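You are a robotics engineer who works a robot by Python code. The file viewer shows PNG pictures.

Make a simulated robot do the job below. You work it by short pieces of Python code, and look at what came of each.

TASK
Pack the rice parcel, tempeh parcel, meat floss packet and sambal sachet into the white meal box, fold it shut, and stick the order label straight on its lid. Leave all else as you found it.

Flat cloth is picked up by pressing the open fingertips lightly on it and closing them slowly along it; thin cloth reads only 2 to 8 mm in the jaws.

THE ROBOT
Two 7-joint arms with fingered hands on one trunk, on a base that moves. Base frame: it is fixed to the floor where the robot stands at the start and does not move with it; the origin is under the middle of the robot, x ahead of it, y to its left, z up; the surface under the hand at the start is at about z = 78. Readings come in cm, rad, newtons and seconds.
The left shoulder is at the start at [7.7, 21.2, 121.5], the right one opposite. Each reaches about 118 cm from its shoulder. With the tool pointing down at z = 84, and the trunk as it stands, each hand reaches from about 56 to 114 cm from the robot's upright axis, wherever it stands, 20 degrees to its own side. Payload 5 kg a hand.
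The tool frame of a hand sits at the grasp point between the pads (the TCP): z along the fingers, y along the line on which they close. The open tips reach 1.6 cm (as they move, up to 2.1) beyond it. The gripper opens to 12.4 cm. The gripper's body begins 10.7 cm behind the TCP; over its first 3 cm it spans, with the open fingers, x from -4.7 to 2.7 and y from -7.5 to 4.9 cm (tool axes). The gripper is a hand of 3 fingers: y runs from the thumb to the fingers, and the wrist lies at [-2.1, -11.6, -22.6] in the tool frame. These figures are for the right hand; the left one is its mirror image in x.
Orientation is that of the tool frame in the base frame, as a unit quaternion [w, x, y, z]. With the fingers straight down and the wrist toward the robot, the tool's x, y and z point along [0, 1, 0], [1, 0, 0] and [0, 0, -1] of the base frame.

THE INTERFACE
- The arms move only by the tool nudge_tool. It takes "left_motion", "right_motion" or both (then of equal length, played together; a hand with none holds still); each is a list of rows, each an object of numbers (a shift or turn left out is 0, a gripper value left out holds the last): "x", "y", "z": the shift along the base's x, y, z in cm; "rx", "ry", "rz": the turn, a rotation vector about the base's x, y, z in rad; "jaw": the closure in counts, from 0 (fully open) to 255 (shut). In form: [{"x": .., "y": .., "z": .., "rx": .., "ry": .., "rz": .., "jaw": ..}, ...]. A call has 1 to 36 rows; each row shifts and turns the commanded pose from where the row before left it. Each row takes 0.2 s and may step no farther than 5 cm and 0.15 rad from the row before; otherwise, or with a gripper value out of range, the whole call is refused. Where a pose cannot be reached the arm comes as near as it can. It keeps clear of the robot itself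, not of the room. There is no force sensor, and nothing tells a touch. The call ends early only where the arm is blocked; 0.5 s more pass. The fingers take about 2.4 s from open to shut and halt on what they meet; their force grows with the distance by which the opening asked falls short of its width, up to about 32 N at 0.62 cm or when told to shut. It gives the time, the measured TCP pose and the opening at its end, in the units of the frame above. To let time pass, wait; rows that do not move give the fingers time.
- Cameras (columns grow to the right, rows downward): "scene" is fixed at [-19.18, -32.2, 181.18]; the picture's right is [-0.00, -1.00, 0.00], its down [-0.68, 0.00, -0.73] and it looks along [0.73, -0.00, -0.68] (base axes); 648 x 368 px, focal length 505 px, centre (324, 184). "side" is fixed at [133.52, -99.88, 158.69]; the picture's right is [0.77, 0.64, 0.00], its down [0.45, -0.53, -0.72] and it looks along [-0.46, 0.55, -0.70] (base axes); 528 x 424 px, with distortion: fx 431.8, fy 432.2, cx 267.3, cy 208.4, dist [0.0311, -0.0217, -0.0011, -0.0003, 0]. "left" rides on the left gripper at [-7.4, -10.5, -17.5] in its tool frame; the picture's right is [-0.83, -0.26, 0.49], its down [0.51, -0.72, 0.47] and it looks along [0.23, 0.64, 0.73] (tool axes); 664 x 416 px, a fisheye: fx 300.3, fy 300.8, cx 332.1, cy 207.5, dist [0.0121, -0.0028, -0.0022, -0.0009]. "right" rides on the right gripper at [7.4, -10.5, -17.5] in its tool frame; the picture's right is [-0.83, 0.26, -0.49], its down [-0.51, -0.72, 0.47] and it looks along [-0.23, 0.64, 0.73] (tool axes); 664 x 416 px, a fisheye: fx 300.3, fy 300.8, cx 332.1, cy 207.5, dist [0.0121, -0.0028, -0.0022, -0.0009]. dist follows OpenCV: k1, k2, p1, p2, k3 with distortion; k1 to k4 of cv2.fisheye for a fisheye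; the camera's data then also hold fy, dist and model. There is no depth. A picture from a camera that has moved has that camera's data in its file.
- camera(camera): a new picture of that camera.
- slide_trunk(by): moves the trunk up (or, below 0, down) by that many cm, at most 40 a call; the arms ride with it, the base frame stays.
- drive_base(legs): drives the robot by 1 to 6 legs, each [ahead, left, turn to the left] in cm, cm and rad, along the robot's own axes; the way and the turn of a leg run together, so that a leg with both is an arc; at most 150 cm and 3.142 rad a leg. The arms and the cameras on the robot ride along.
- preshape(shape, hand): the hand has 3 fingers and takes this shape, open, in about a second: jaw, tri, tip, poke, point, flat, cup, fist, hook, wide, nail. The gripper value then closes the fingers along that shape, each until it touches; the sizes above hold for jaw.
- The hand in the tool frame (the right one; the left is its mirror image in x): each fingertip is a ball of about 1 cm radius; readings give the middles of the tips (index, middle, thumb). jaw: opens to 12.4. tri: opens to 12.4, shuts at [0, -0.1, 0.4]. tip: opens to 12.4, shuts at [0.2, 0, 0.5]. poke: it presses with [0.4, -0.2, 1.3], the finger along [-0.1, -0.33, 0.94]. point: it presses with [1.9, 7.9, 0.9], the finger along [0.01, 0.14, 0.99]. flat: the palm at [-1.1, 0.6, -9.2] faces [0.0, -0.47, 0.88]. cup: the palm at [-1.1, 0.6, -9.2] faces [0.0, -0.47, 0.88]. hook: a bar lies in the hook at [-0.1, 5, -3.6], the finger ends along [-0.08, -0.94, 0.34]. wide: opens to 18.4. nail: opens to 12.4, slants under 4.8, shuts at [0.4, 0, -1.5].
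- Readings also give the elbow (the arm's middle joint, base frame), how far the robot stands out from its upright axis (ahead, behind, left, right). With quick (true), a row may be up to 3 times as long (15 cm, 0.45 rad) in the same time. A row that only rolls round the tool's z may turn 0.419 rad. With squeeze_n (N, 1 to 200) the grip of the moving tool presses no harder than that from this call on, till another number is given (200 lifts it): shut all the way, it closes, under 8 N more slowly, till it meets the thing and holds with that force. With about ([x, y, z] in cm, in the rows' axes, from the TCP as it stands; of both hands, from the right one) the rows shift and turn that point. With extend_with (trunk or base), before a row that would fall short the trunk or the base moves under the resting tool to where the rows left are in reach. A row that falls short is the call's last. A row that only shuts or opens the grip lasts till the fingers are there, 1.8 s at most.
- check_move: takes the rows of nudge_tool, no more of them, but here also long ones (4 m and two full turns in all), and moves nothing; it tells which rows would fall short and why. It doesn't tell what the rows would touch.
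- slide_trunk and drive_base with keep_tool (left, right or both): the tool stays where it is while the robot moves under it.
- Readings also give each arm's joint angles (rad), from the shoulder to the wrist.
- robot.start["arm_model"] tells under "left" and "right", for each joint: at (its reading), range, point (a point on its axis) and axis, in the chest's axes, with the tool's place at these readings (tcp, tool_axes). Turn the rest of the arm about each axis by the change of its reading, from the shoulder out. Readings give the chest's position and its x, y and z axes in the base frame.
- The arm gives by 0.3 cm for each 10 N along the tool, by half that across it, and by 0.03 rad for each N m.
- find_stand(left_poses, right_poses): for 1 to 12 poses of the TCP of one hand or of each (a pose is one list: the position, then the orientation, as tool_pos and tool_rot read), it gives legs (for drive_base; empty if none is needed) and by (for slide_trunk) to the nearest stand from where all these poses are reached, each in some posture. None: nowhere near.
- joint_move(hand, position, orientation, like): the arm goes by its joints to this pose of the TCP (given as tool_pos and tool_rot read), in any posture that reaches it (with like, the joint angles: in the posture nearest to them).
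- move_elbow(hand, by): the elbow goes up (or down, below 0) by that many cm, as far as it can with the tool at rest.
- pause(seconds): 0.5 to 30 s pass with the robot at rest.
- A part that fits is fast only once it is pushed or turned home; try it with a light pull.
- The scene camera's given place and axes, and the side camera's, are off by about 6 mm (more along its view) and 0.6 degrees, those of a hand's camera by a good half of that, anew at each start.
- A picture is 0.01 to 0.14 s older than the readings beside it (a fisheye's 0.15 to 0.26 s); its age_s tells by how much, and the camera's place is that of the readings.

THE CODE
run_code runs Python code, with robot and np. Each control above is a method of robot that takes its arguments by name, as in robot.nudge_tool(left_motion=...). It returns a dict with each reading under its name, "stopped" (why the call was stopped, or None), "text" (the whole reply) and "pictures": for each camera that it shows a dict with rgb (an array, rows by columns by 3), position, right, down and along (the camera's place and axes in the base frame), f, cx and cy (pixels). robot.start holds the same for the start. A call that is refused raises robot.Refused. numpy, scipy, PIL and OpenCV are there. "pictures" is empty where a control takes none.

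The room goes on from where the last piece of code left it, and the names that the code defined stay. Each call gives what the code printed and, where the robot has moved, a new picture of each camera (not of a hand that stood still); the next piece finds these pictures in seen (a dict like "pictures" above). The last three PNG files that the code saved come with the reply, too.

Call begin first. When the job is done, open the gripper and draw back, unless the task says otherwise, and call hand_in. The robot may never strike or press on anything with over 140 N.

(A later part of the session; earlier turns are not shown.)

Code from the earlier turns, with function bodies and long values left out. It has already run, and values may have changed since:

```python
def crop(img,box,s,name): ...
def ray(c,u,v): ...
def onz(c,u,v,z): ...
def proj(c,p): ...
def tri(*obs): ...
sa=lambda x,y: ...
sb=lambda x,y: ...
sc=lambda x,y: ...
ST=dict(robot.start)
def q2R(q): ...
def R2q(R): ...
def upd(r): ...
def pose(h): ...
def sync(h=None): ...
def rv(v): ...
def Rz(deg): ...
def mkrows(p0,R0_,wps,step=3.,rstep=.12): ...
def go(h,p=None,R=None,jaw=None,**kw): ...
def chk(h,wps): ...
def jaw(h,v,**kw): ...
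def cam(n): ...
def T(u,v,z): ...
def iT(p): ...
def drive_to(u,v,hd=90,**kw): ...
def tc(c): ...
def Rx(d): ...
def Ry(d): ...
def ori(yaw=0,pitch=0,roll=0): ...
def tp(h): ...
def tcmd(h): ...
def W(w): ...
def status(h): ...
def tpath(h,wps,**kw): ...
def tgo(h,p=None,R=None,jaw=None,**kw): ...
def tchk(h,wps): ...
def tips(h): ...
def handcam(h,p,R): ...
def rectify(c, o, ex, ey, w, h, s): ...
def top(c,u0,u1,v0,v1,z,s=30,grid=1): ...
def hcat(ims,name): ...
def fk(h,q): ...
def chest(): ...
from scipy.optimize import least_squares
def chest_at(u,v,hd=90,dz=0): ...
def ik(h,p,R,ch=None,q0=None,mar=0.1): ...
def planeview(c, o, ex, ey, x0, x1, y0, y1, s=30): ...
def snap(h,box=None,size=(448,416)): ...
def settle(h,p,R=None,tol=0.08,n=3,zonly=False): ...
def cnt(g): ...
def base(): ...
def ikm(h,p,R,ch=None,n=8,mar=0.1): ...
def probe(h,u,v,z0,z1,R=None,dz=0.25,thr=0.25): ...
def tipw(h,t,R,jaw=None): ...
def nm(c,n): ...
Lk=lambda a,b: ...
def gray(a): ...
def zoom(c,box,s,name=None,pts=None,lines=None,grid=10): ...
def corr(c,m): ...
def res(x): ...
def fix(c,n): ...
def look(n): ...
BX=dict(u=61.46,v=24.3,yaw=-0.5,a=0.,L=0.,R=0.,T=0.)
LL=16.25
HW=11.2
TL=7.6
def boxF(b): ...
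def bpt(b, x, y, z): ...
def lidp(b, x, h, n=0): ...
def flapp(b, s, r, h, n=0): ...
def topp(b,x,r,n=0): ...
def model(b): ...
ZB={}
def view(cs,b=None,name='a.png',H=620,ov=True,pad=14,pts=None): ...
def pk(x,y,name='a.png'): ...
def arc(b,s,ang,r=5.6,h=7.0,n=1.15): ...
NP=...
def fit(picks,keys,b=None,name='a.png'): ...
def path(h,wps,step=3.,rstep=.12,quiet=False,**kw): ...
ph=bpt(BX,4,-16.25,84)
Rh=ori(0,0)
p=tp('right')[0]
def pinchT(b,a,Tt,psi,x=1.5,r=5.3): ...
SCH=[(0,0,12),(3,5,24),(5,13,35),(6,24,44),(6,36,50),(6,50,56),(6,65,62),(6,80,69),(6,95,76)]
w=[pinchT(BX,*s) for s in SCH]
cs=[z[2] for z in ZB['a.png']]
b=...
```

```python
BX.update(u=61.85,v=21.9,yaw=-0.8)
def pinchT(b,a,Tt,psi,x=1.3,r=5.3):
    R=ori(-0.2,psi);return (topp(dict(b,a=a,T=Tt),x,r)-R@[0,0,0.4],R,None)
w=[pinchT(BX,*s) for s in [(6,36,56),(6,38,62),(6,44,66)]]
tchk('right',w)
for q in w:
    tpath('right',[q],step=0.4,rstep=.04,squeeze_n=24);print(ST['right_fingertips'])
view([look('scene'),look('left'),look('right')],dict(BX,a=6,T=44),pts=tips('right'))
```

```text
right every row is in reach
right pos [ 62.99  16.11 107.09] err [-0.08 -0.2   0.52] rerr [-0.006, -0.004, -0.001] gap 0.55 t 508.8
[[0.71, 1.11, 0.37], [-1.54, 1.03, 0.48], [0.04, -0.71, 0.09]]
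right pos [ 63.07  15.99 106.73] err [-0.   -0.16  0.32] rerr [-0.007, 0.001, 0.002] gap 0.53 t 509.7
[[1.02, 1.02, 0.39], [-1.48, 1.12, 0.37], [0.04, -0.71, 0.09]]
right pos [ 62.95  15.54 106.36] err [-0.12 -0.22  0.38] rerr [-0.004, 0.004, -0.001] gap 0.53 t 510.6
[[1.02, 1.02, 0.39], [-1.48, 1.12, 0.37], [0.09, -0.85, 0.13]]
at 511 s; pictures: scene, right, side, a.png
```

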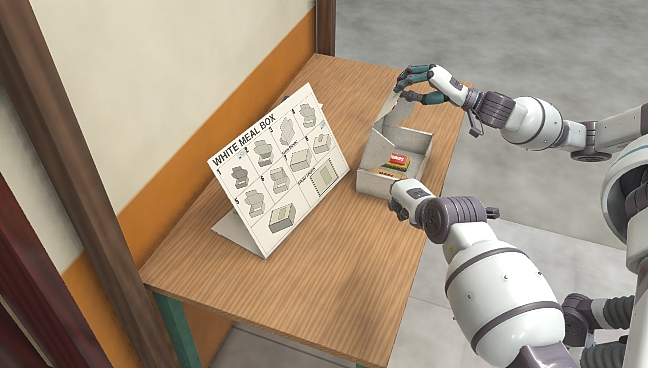

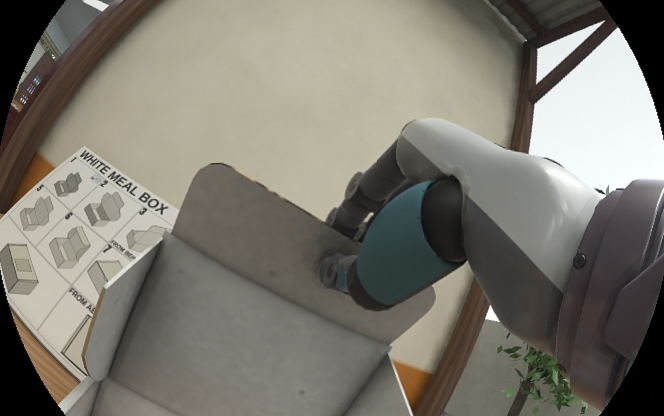

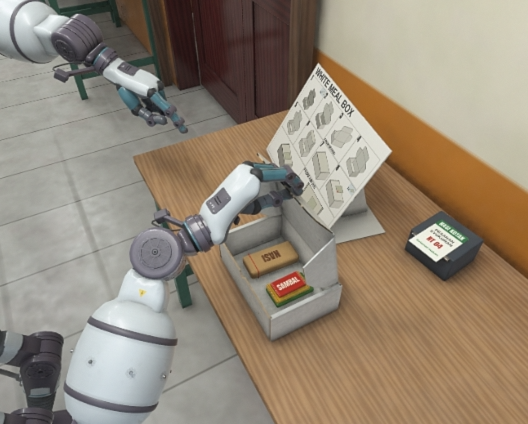

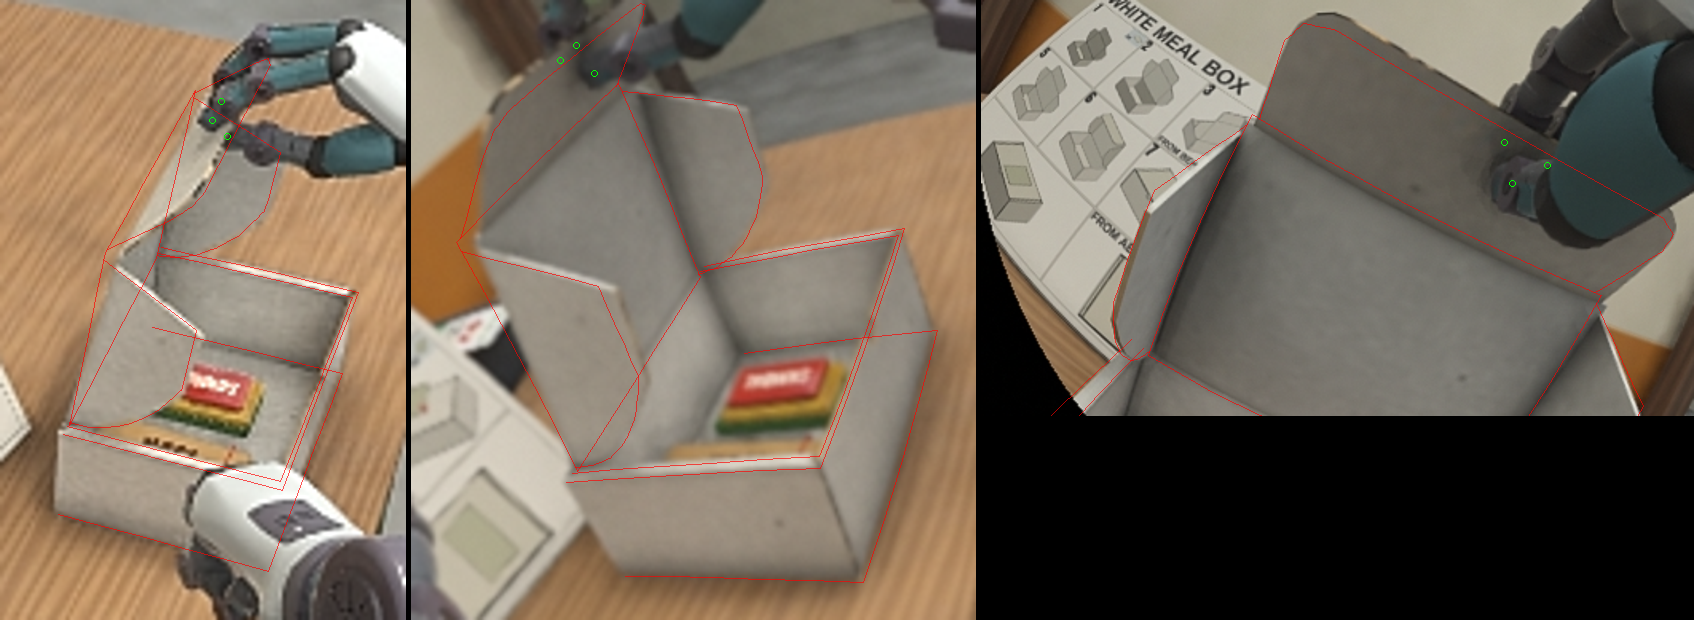

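```python
w=[pinchT(BX,*s) for s in [(8,50,69),(8,60,71),(8,70,73)]]
tchk('right',w+[pinchT(BX,8,95,80)])
for q in w:
    tpath('right',[q],step=0.4,rstep=.04,squeeze_n=14);print(ST['right_fingertips'])
print(ST['right_joint angles'],iT(ST['right_elbow']))
view([look('scene'),look('left'),look('side')],dict(BX,a=8,T=70),pts=tips('right'))
```

```text
right every row is in reach
right pos [ 63.02  14.6  105.69] err [-0.04 -0.16  0.4 ] rerr [-0.002, -0.003, -0.001] gap 0.57 t 511.7
[[0.9, 1.0, 0.43], [-1.61, 0.94, 0.4], [0.13, -0.84, 0.17]]
right pos [ 62.85  14.22 104.85] err [-0.2  -0.1   0.39] rerr [0.002, 0.0, 0.001] gap 0.48 t 512.9
[[0.85, 0.99, 0.35], [-1.61, 0.94, 0.4], [0.08, -0.91, 0.22]]
right pos [ 62.89  13.86 103.87] err [-0.16 -0.19  0.31] rerr [0.006, -0.003, 0.002] gap 0.48 t 513.8
[[0.81, 0.91, 0.4], [-1.64, 0.89, 0.48], [0.08, -0.91, 0.22]]
[0.815, 0.471, -0.63, 2.189, -0.792, -0.559, 1.182] [ 85.88 -45.44  80.29]
at 514 s; pictures: scene, right, side, a.png
```

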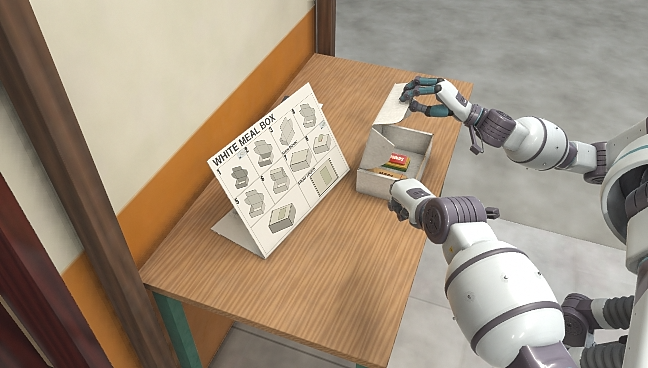

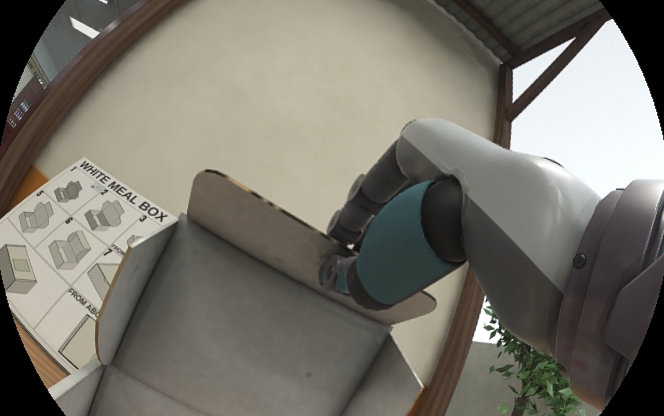

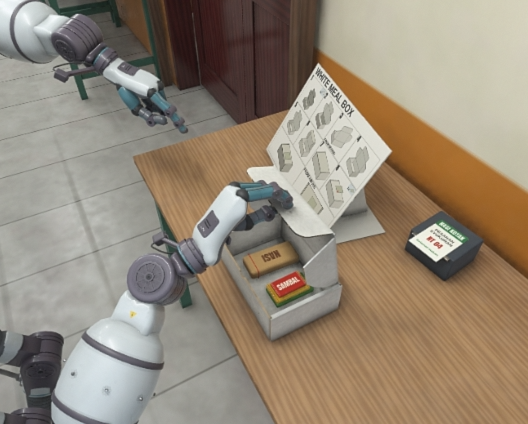

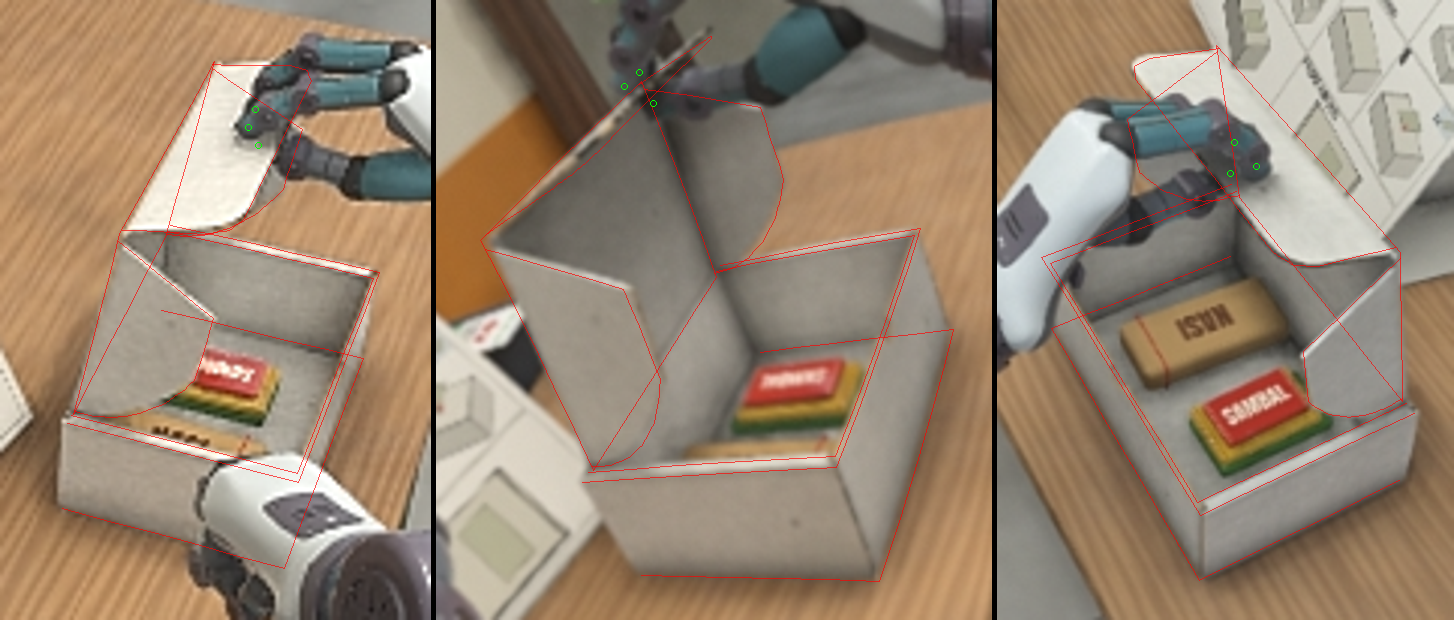

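```python
w=[pinchT(BX,*s) for s in [(8,80,76),(8,90,79),(8,101,82)]]
tchk('right',w)
for q in w:
    tpath('right',[q],step=0.4,rstep=.04)
print(ST['right_joint angles'],iT(ST['right_elbow']))
view([look('scene'),look('left'),look('side')],dict(BX,a=8,T=98),pts=tips('right'),name='b.png')
tpath('right',[pinchT(BX,8,88,78),pinchT(BX,8,76,72),pinchT(BX,8,68,68)],step=0.6,rstep=.05)
jaw('right',cnt(3.0))
p,R=tcmd('right')
tgo('right',p-6*R[:,2],R,step=1.5)
view([look('scene'),look('left'),look('side')],dict(BX,a=6,T=65))
```

```text
right every row is in reach
right pos [ 62.93  13.82 103.01] err [-0.11 -0.12  0.39] rerr [0.003, -0.003, 0.007] gap 0.42 t 514.8
right pos [ 62.94  13.87 102.08] err [-0.1  -0.11  0.4 ] rerr [0.004, -0.003, 0.005] gap 0.36 t 515.8
right pos [ 62.97  14.18 101.19] err [-0.07 -0.04  0.52] rerr [0.005, -0.005, 0.0] gap 0.35 t 516.9
[0.599, 0.194, -0.391, 2.077, -1.438, -0.161, 1.587] [ 71.66 -49.81  74.5 ]
right pos [ 63.02  14.22 103.91] err [-0.02  0.11  0.14] rerr [-0.004, 0.0, -0.003] gap 0.32 t 518.7
right gap 2.88 [[0.71, 2.44, 0.55], [-1.53, 2.54, 0.54], [0.03, -2.49, 0.31]]
right pos [ 63.02   8.55 106.26] err [-0.01  0.    0.24] rerr [-0.004, 0.0, -0.003] gap 2.89 t 521.6
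at 522 s; pictures: scene, right, side, b.png, a.png
```

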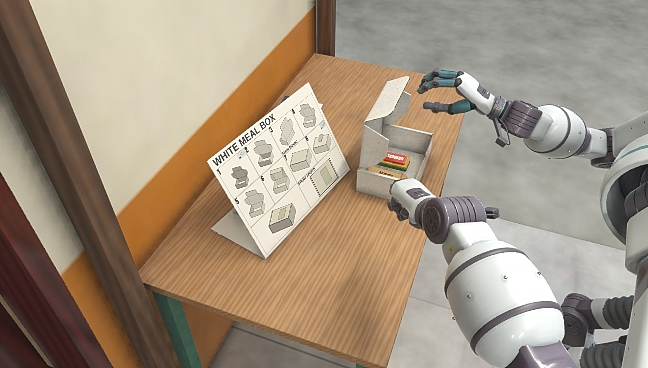

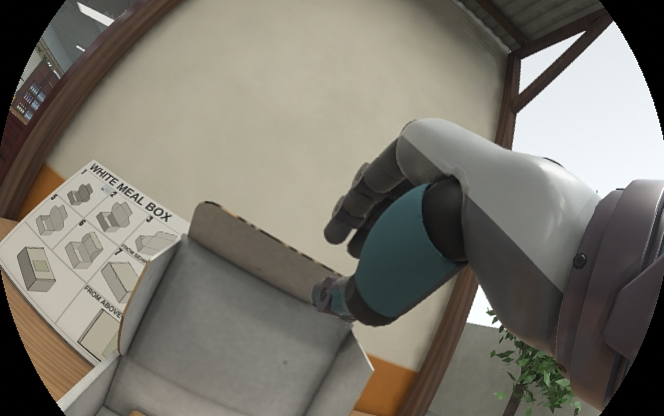

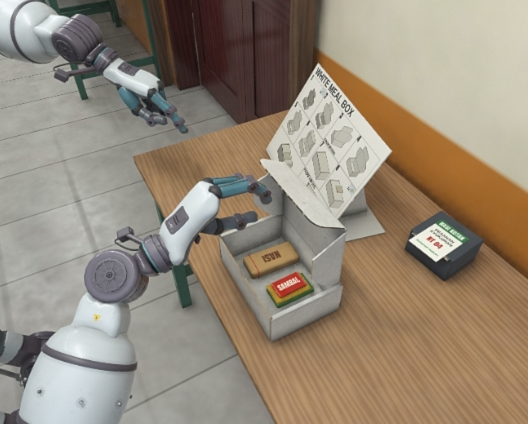

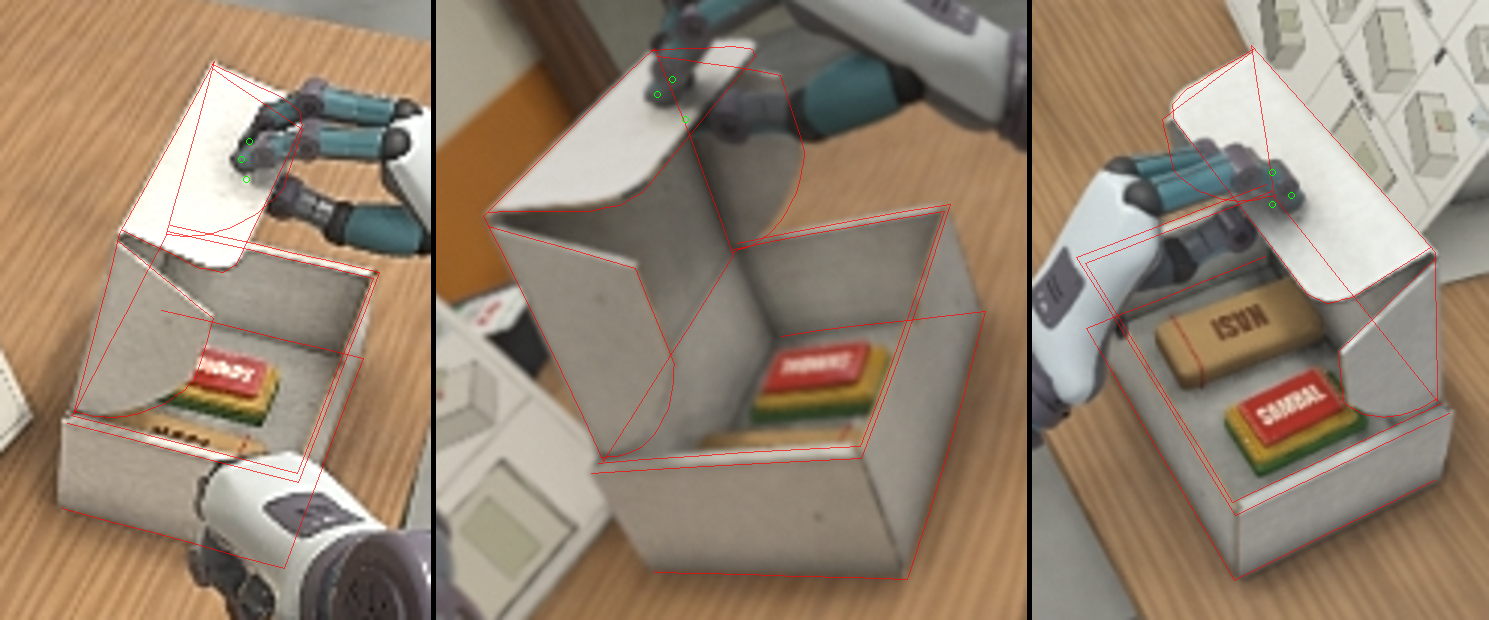

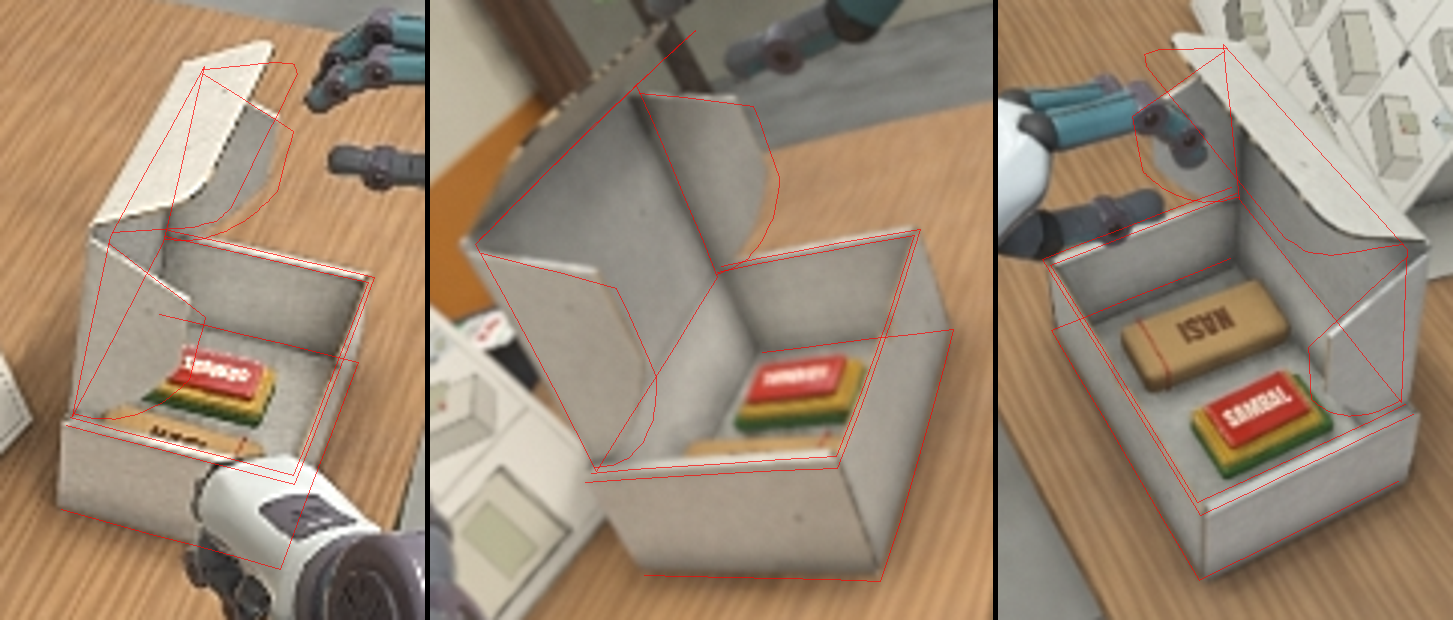

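```python
b=fit([('tipL',191,300),('lidL',89,228),('tipR',279,118),('tipR',1329,337),('lidR',1427,243),('tipL',597,270),('lidL',461,240),('tipR',738,98),('topL',190,199),('topR',272,44),('topR',1345,232),('topL',1175,36),('A',838,468),('B',919,229),('B',1200,515),('botR',1200,578),('D',1418,413),('C',63,420),('B',373,276)],['u','v','yaw','a','T','L','R'],dict(BX,a=1,T=57))
BX.update(b)
Rs=ori(-92,28)
ts=bpt(BX,-6.5,1.3,83)
ps=tipw('left',ts,Rs)[0]
print(ts,ps)
for st in [(39.5,-54.9,72),(34,-52,66),(40,-48,72)]:
    print(st,[(q.round(1).tolist(),el.round().tolist(),round(m,2)) for q,el,m in ikm('left',ps,Rs,chest_at(*st),n=6)[:4]])
def corner(b,a,Tt,x=-4.5,rt=4.2,hf=12.3):
    bb=dict(b,a=a,T=Tt);th=topp(bb,x,rt,1.15);fi=lidp(bb,x,hf,1.15);d=fi-th;D_=np.linalg.norm(d)
    psi=np.degrees(np.arctan2(d[2],np.hypot(d[0],d[1])))
    return th,fi,D_,psi
for a,Tt in[(2,57),(10,70),(20,80),(30,88),(40,95),(50,102),(57,109),(62,110),(67,110)]: print(a,Tt,corner(BX,a,Tt))
```

```text
{'u': 62.13, 'v': 22.01, 'yaw': -1.12, 'a': 1.16, 'L': 90.19, 'R': 83.41, 'T': 61.03} res [ 0.4 -0.6  0.  -0.1  0.6 -0.1 -0.   0.2  1.   0.2  0.3  0.8 -1.2  2.5 -0.4  0.6 -0.3 -0.1 -0.2  0.  -2.7 -0.6 -0.9 -0.2 -1.2 -0.7  0.3 -0.2  1.   0.8  0.2
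  0.4 -0.6  1.3  0.6  0.6  0.3 -0.1]
[55.66 23.44 83.  ] [48.93 25.52 79.39]
(39.5, -54.9, 72) [([1.1, 0.6, -0.5, 1.4, 1.7, -1.1, -1.1], [5.0, -9.0, 89.0], 0.86), ([1.1, 0.5, -0.3, 1.4, 1.6, -1.2, -1.1], [8.0, -11.0, 87.0], 0.76), ([1.0, 0.5, -0.3, 1.4, 1.6, -1.3, -1.1], [10.0, -11.0, 86.0], 0.71), ([2.1, 0.8, -2.2, 1.4, 0.2, 0.6, 1.1], [2.0, 3.0, 119.0], 0.35)]
(34, -52, 66) [([1.0, 0.7, -0.4, 1.5, 1.7, -1.0, -1.1], [0.0, -6.0, 89.0], 0.97), ([0.9, 0.6, -0.3, 1.5, 1.6, -1.2, -1.0], [4.0, -8.0, 85.0], 0.84), ([0.9, 0.5, -0.2, 1.5, 1.5, -1.2, -1.0], [5.0, -8.0, 84.0], 0.8), ([2.1, 0.9, -2.2, 1.5, 0.3, 0.5, 1.0], [-1.0, 8.0, 120.0], 0.33)]
(40, -48, 72) [([1.0, 0.7, -0.5, 1.6, 1.7, -1.1, -1.1], [1.0, -6.0, 88.0], 0.89), ([0.9, 0.6, -0.3, 1.6, 1.6, -1.2, -1.0], [4.0, -8.0, 85.0], 0.83), ([0.9, 0.5, -0.3, 1.6, 1.6, -1.2, -1.0], [6.0, -9.0, 84.0], 0.77), ([2.1, 0.9, -2.2, 1.6, 0.3, 0.5, 1.0], [-1.0, 8.0, 120.0], 0.32)]
2 57 (array([ 57.56,  18.52, 105.64]), array([57.64, 22.82, 98.58]), np.float64(8.260685972140612), np.float64(-58.672582837360196))
10 70 (array([ 57.5 ,  15.34, 104.11]), array([57.61, 21.09, 98.56]), np.float64(7.996600731128269), np.float64(-43.9725237130585))
20 80 (array([ 57.44,  12.21, 101.92]), array([57.57, 18.97, 98.2 ]), np.float64(7.723345676277446), np.float64(-28.807781092082376))
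30 88 (array([57.39,  9.73, 99.37]), array([57.53, 16.94, 97.48]), np.float64(7.4623546675485635), np.float64(-14.666487050073014))
40 95 (array([57.35,  7.87, 96.54]), array([57.49, 15.07, 96.41]), np.float64(7.204156370521815), np.float64(-1.0339196011220688))
50 102 (array([57.33,  6.67, 93.53]), array([57.46, 13.42, 95.04]), np.float64(6.919125182899561), np.float64(12.609055910858379))
57 109 (array([57.32,  6.34, 91.3 ]), array([57.44, 12.41, 93.91]), np.float64(6.608329751401627), np.float64(23.264922549731843))
62 110 (array([57.32,  6.03, 89.88]), array([57.43, 11.78, 93.04]), np.float64(6.561894017749942), np.float64(28.788415697160108))
67 110 (array([57.31,  5.77, 88.47]), array([57.42, 11.23, 92.11]), np.float64(6.561894017749943), np.float64(33.78841569716017))
at 522 s; pictures: none, as the robot has not moved
```

```python
BX.update(L=86,R=84.5,T=60)
wl=[tipw('left',(36,22,92),ori(-75,25)),tipw('left',(45,25,85),Rs),tipw('left',ts+[0,1.2,0],Rs),tipw('left',ts,Rs)]
tchk('left',wl)
def cornerW(b,a,Tt,gap,psi=None,x=-4.5,rt=4.2,hf=12.3):
    th,fi,D_,ps_=corner(b,a,Tt,x,rt,hf)
    if psi is None: psi=ps_
    R=ori(b['yaw'],psi)
    return (fi-R@[-0.35,gap/2+1,0.5],R,None)
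wr=[((62,6,112),ori(0,20)),((58,18,112),ori(0,-5))]+[cornerW(BX,a,Tt,4.56,psi) for a,Tt,psi in[(0,60,-25),(15,75,-22),(30,88,-12),(45,98,5),(57,109,None),(67,110,None),(80,110,10),(90,110,-5)]]
tchk('right',wr)
for w in wr[2:]: print(w[0],[(q.round(1).tolist(),el.round().tolist(),round(m,2)) for q,el,m in ikm('right',w[0],w[1],n=5)[:1]])
```

```text
left every row is in reach
right every row is in reach
[ 57.25  20.49 100.39] [([1.9, 0.3, -1.3, 1.4, 1.3, -1.7, 0.8], [87.0, -14.0, 116.0], 0.35)]
[ 57.18  17.18 100.12] [([1.9, 0.4, -1.3, 1.6, 1.2, -1.6, 0.9], [90.0, -16.0, 115.0], 0.36)]
[57.12 13.85 98.65] [([1.8, 0.4, -1.2, 1.8, 1.0, -1.7, 0.9], [92.0, -19.0, 109.0], 0.36)]
[57.06 10.91 95.97] [([1.5, 0.5, -1.1, 2.1, 0.6, -1.6, 1.0], [93.0, -25.0, 101.0], 0.41)]
[57.03  9.21 93.08] [([1.1, 0.4, -0.8, 2.3, 0.1, -1.5, 0.7], [87.0, -35.0, 85.0], 0.25)]
[57.01  8.23 90.71] [([1.0, 0.5, -0.8, 2.3, -0.1, -1.2, 0.8], [88.0, -41.0, 83.0], 0.22)]
[56.98  6.88 89.44] [([1.2, 0.5, -0.9, 2.2, 0.3, -1.6, 0.8], [91.0, -32.0, 90.0], 0.29)]
[56.98  6.58 88.18] [([1.5, 0.5, -1.1, 2.1, 0.7, -1.6, 1.0], [94.0, -27.0, 99.0], 0.4)]
at 522 s; pictures: scene, side
```

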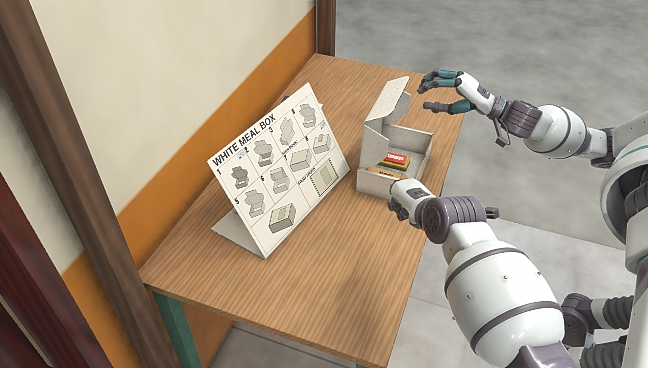

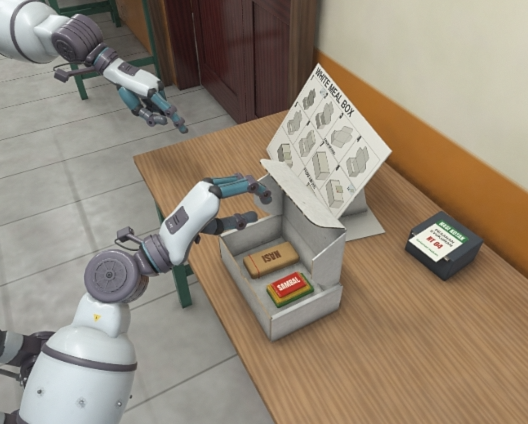

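```python
tpath('left',wl[:2],step=2.5)
print(ST['left_joint angles'],iT(ST['left_elbow']),tips('left'))
tpath('left',wl[2:3],step=1.2);print(tips('left'))
from scipy.optimize import brentq
GAP=4.6;DD=GAP+2.05
def cw(b,a,Tt,rt,psi=None,x=-4.8):
    bb=dict(b,a=a,T=Tt);th=topp(bb,x,rt,1.15);hf=None
    if psi is None:
        hf=brentq(lambda h:np.linalg.norm(lidp(bb,x,h,1.15)-th)-DD,5,16.2)
        d=lidp(bb,x,hf,1.15)-th;psi=np.degrees(np.arctan2(d[2],np.hypot(d[0],d[1])))
    R=ori(b['yaw'],psi)
    return (th-R@[0,-DD/2,0.4],R,None),round(psi,1),hf
SC=[(1,60,4.8,-18),(6,74,4.8,-18),(15,86,4.6,None),(25,91,4.6,None),(35,96,4.5,None),(45,101,4.4,None),(52,106,4.3,None),(57,109.5,4.2,None),(62,110,4.2,None),(67,110,4.1,None)]
for s in SC: print(s,cw(BX,*s)[1:],cw(BX,*s)[0][0])
jaw('right',cnt(GAP),squeeze_n=200)
w0=cw(BX,*SC[0])[0]
tpath('right',[((62,6,112),ori(0,20)),(w0[0]+[0,-1,5],w0[1]),(w0[0]+[0,0,1.2],w0[1])],step=2)
print(ST['right_fingertips'],ST['right_joint angles'],iT(ST['right_elbow']))
view([look('scene'),look('left'),look('side')],pts=np.r_[tips('right'),tips('left')])
```

```text
left pos [38.11 27.15 81.08] err [-0.16  0.07 -0.31] rerr [-0.004, -0.013, -0.003] gap 11.91 t 527.7
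[1.044, 0.667, -0.309, 1.365, 1.806, -1.306, -1.234] [  1.23 -10.72  90.06] [[44.79 25.04 84.77]
 [34.1  28.73 86.71]
 [39.66 24.83 85.77]]
left pos [48.76 26.79 79.12] err [-0.17  0.07 -0.27] rerr [-0.004, -0.013, -0.003] gap 11.91 t 530.2
[[55.43 24.68 82.81]
 [44.75 28.37 84.75]
 [50.31 24.47 83.81]]
(1, 60, 4.8, -18) (-18, None) [ 57.32  21.47 105.18]
(6, 74, 4.8, -18) (-18, None) [ 57.27  19.16 103.73]
(15, 86, 4.6, None) (np.float64(-16.7), 14.224794520911813) [ 57.22  16.46 101.63]
(25, 91, 4.6, None) (np.float64(-4.8), 14.012449334966966) [ 57.17  13.95 100.11]
(35, 96, 4.5, None) (np.float64(4.8), 13.575026522417836) [57.13 11.91 98.15]
(45, 101, 4.4, None) (np.float64(13.8), 13.095121738857122) [57.1  10.34 95.92]
(52, 106, 4.3, None) (np.float64(19.4), 12.58441509275234) [57.09  9.63 94.18]
(57, 109.5, 4.2, None) (np.float64(22.7), 12.183748364186139) [57.08  9.29 92.94]
(62, 110, 4.2, None) (np.float64(27.6), 12.14155658376346) [57.07  8.79 91.78]
(67, 110, 4.1, None) (np.float64(31.2), 12.041848125346359) [57.06  8.42 90.63]
right gap 4.38 [[0.78, 3.19, 0.45], [-1.54, 3.28, 0.52], [-0.02, -3.37, 0.35]]
right pos [ 57.38  21.45 106.33] err [ 0.06 -0.02 -0.05] rerr [-0.009, -0.002, 0.002] gap 4.38 t 535.0
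[[0.78, 3.19, 0.45], [-1.54, 3.28, 0.52], [-0.02, -3.37, 0.35]] [1.904, 0.284, -1.089, 1.487, 1.11, -1.751, 0.747] [ 86.24 -13.62 114.63]
at 535 s; pictures: scene, right, left, side, a.png
```

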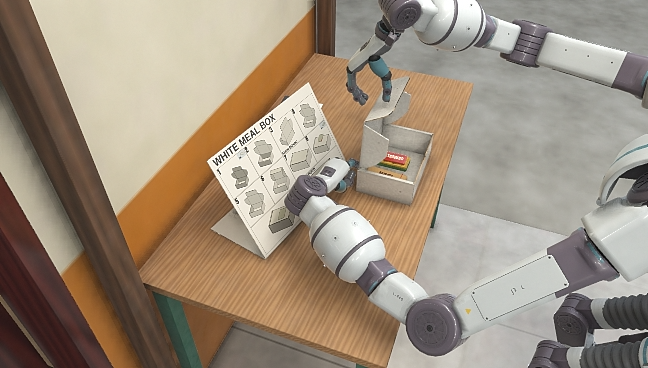

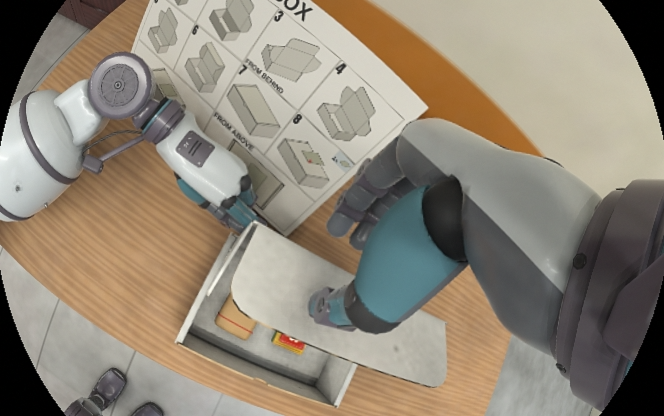

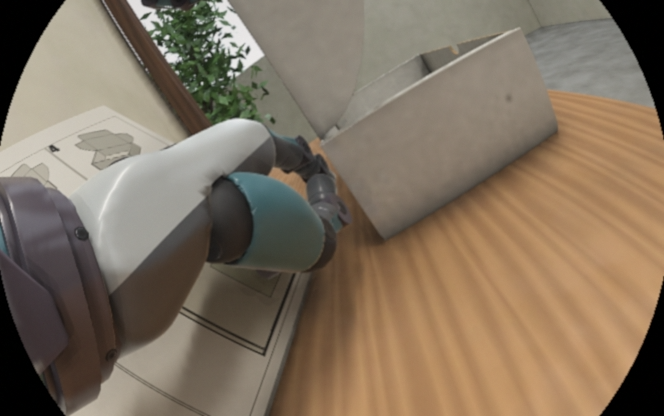

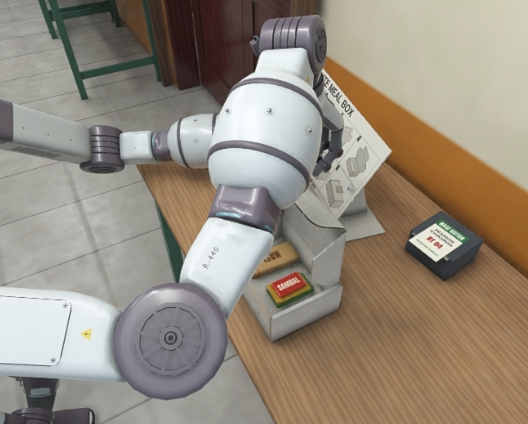

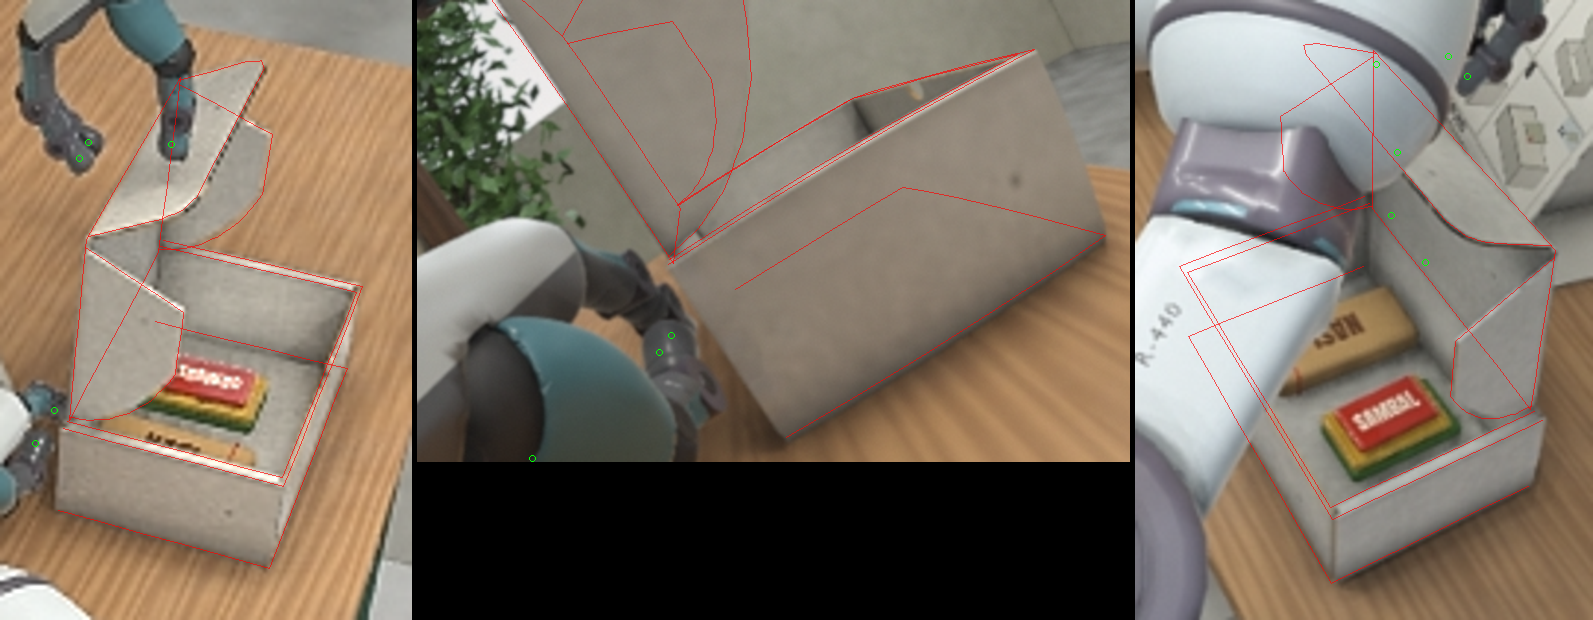

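```python
tgo('left',tcmd('left')[0]+[0,-1.0,0],step=0.5)
DD=6.6
tpath('right',[cw(BX,*s)[0] for s in SC[:3]],step=0.6,rstep=.05)
view([look('scene'),look('left'),look('side')],dict(BX,a=15,T=86),pts=np.r_[tips('right')],name='b.png')
tpath('right',[cw(BX,*s)[0] for s in SC[3:5]],step=0.6,rstep=.05)
print(ST['right_fingertips'])
view([look('scene'),look('left'),look('side')],dict(BX,a=35,T=96,L=88,R=88),pts=np.r_[tips('right')])
```

```text
left pos [48.61 25.81 79.11] err [-0.32  0.08 -0.28] rerr [-0.006, -0.011, -0.006] gap 11.91 t 535.6
right pos [ 57.13  16.53 101.86] err [-0.1   0.08  0.19] rerr [-0.009, -0.0, 0.001] gap 4.39 t 538.6
right pos [57.18 11.8  98.46] err [ 0.05 -0.08  0.27] rerr [-0.006, -0.003, -0.002] gap 4.6 t 541.1
[[0.78, 3.19, 0.45], [-1.54, 3.28, 0.52], [-0.02, -3.54, 0.43]]
at 541 s; pictures: scene, right, left, side, b.png, a.png
```

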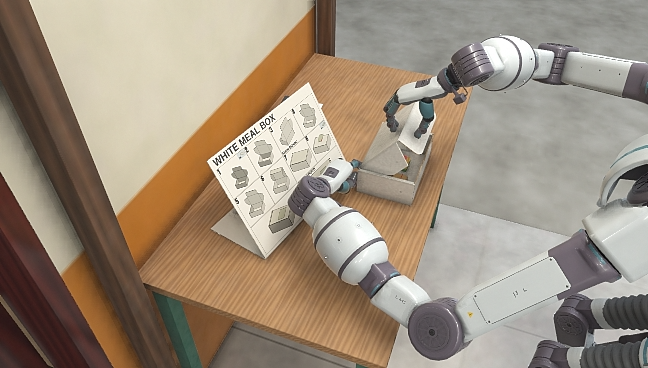

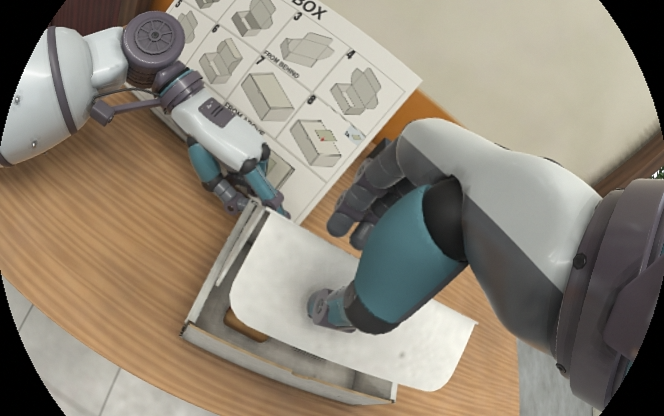

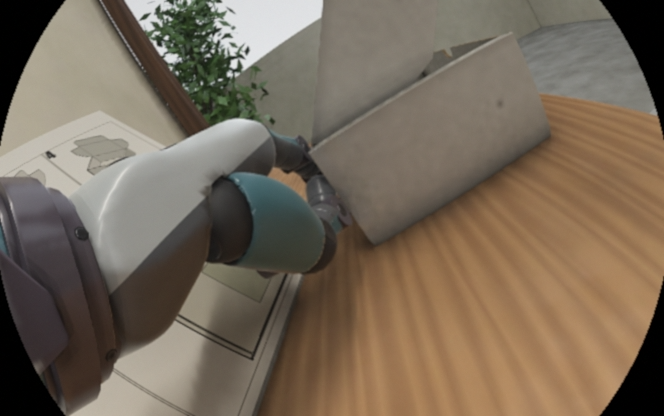

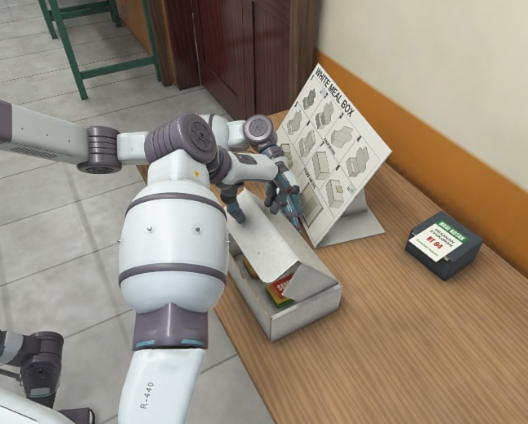

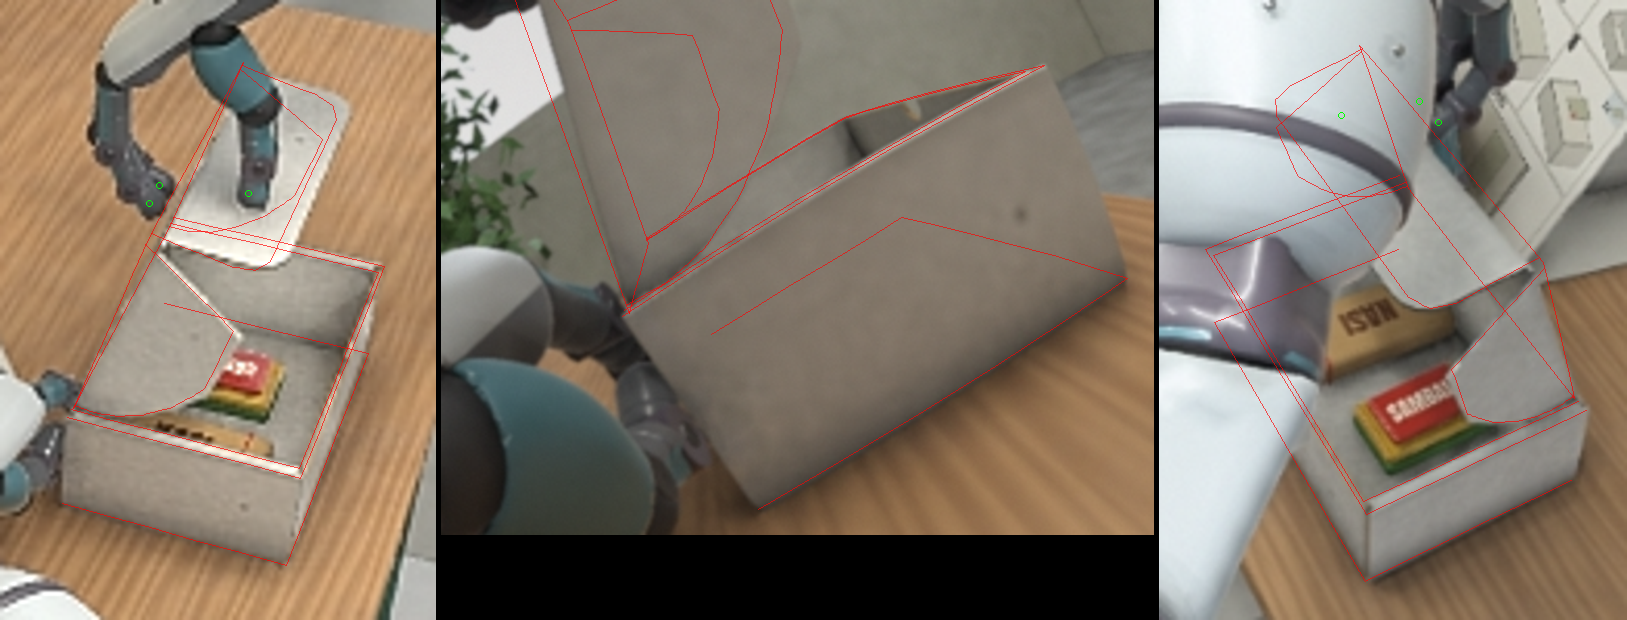

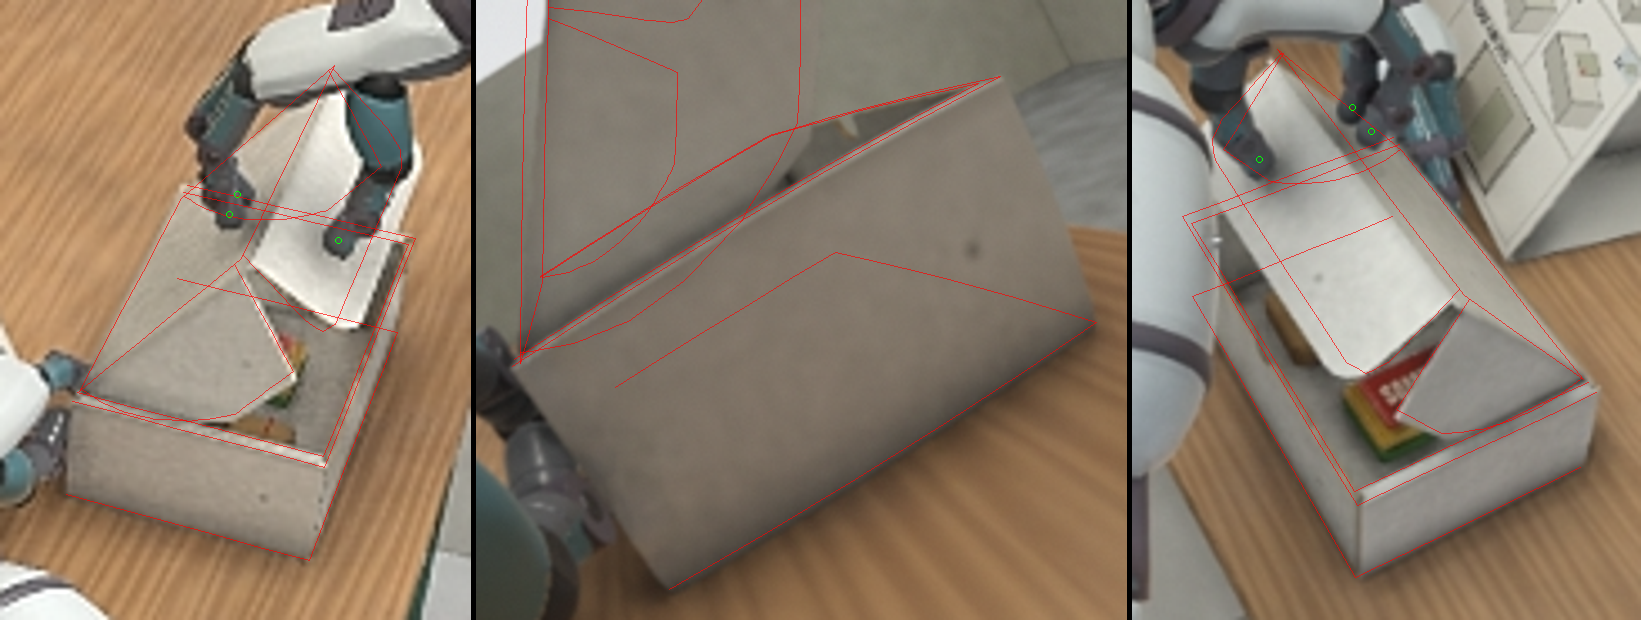

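```python
b=fit([('tipL',297,378),('lidL',238,262),('topL',357,327),('tipR',1399,415),('lidR',1462,302),('topR',1328,371),('A',326,467),('B',1358,503),('D',1599,390),('botR',1358,577),('C',75,401),('B',415,239)],['u','v','yaw','a','T'],dict(BX,a=36,T=87,L=88,R=88))
def rel(b,p):
    o,R=boxF(b);q=(R@Rx(b['a'])).T@(p-o);t=np.radians(b['T'])
    return dict(x=round(q[0],2),n_lid=round(q[1],2),h=round(q[2],2),r=round((q[2]-LL)*np.cos(t)-q[1]*np.sin(t),2),n_flap=round((q[2]-LL)*np.sin(t)+q[1]*np.cos(t),2))
for p in tips('right'): print(rel(b,p))
view([look('scene'),look('right'),look('side')],b,pts=np.r_[tips('right')])
```

```text
{'u': 62.08, 'v': 22.03, 'yaw': -0.69, 'a': 37.0, 'L': 88, 'R': 88, 'T': 76.91} res [-0.   0.   2.4  0.9 -0.9 -1.8 -1.2  0.2 -1.   0.2  4.4 -0.7 -0.1 -0.1  0.7  0.7 -0.4  0.5 -0.1 -0.7 -0.4  0.2 -0.4 -0.4]
{'x': np.float64(-5.53), 'n_lid': np.float64(1.61), 'h': np.float64(13.87), 'r': np.float64(-2.11), 'n_flap': np.float64(-1.95)}
{'x': np.float64(-3.21), 'n_lid': np.float64(1.64), 'h': np.float64(13.78), 'r': np.float64(-2.15), 'n_flap': np.float64(-2.03)}
{'x': np.float64(-4.79), 'n_lid': np.float64(-4.1), 'h': np.float64(17.44), 'r': np.float64(4.26), 'n_flap': np.float64(0.23)}
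at 541 s; pictures: a.png
```

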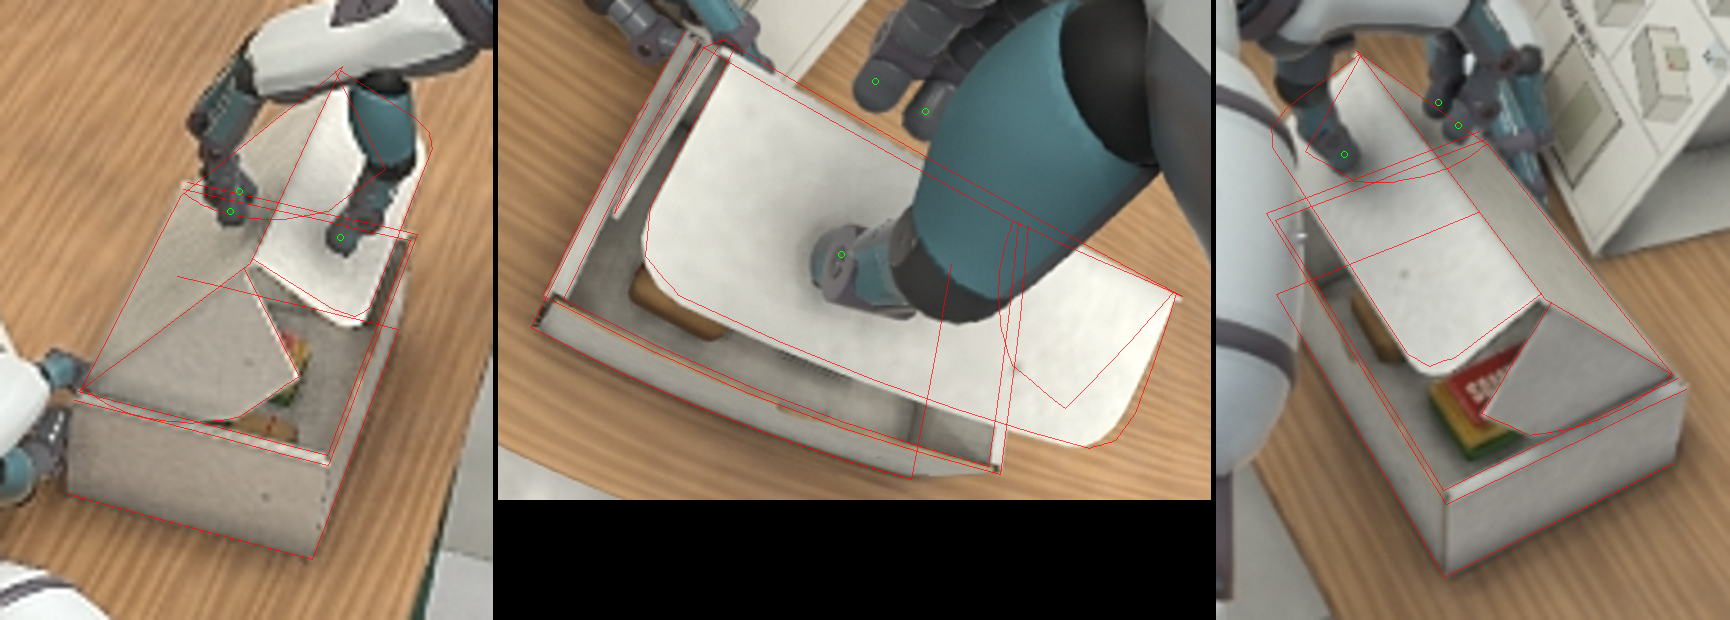

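```python
NL={'eT':lambda b:(topp(b,-8,TL),topp(b,8,TL)),'eTL':lambda b:(topp(b,-10.75,0),topp(b,-10.75,6)),'eTR':lambda b:(topp(b,10.75,0),topp(b,10.75,6)),
'eC':lambda b:(lidp(b,-HW,LL),lidp(b,HW,LL)),'eW':lambda b:(bpt(b,-12,-16.25,86.5),bpt(b,12,-16.25,86.5)),
'eL':lambda b:(lidp(b,-HW,0),lidp(b,-HW,LL)),'eR':lambda b:(lidp(b,HW,0),lidp(b,HW,LL))}
def fit(picks,keys,b=None,name='a.png'):
    b=dict(b or BX);ob=[(n,)+pk(x,y,name) for n,x,y in picks]
    def r1(n,c,u,v,bb):
        if n in NP: return proj(c,NP[n](bb))[0]-[u,v]
        p,q=NL[n](bb);o,d=ray(c,u,v);nn=np.cross(p-o,q-o);return np.array([c['f']*d@nn/np.linalg.norm(nn)])
    def f(x):
        bb=dict(b);bb.update(zip(keys,x));return np.concatenate([r1(*o,bb) for o in ob])
    s=least_squares(f,[b[k] for k in keys],loss='soft_l1');b.update(zip(keys,[round(float(v),2) for v in s.x]));print(b,'res',s.fun.round(1));return b
BX.update(u=62.08,v=22.03,yaw=-0.8,L=88,R=88)
tpath('right',[cw(BX,43,101,4.4)[0],cw(BX,49,108,4.3)[0]],step=0.5,rstep=.05)
print(ST['right_fingertips']);status('left')
view([look('scene'),look('right'),look('side')],dict(BX,a=50,T=102),pts=np.r_[tips('right')])
```

```text
right pos [57.1  10.02 94.78] err [-0.01 -0.11  0.03] rerr [-0.011, -0.003, -0.001] gap 4.56 t 543.3
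[[0.78, 3.19, 0.45], [-1.54, 3.28, 0.52], [0.0, -3.41, 0.37]]
left pos [48.75 25.73 79.12] err [-0.18  0.01 -0.27] rerr [-0.006, -0.014, -0.006] gap 11.91 t 543.3
at 543 s; pictures: scene, right, side, a.png
```

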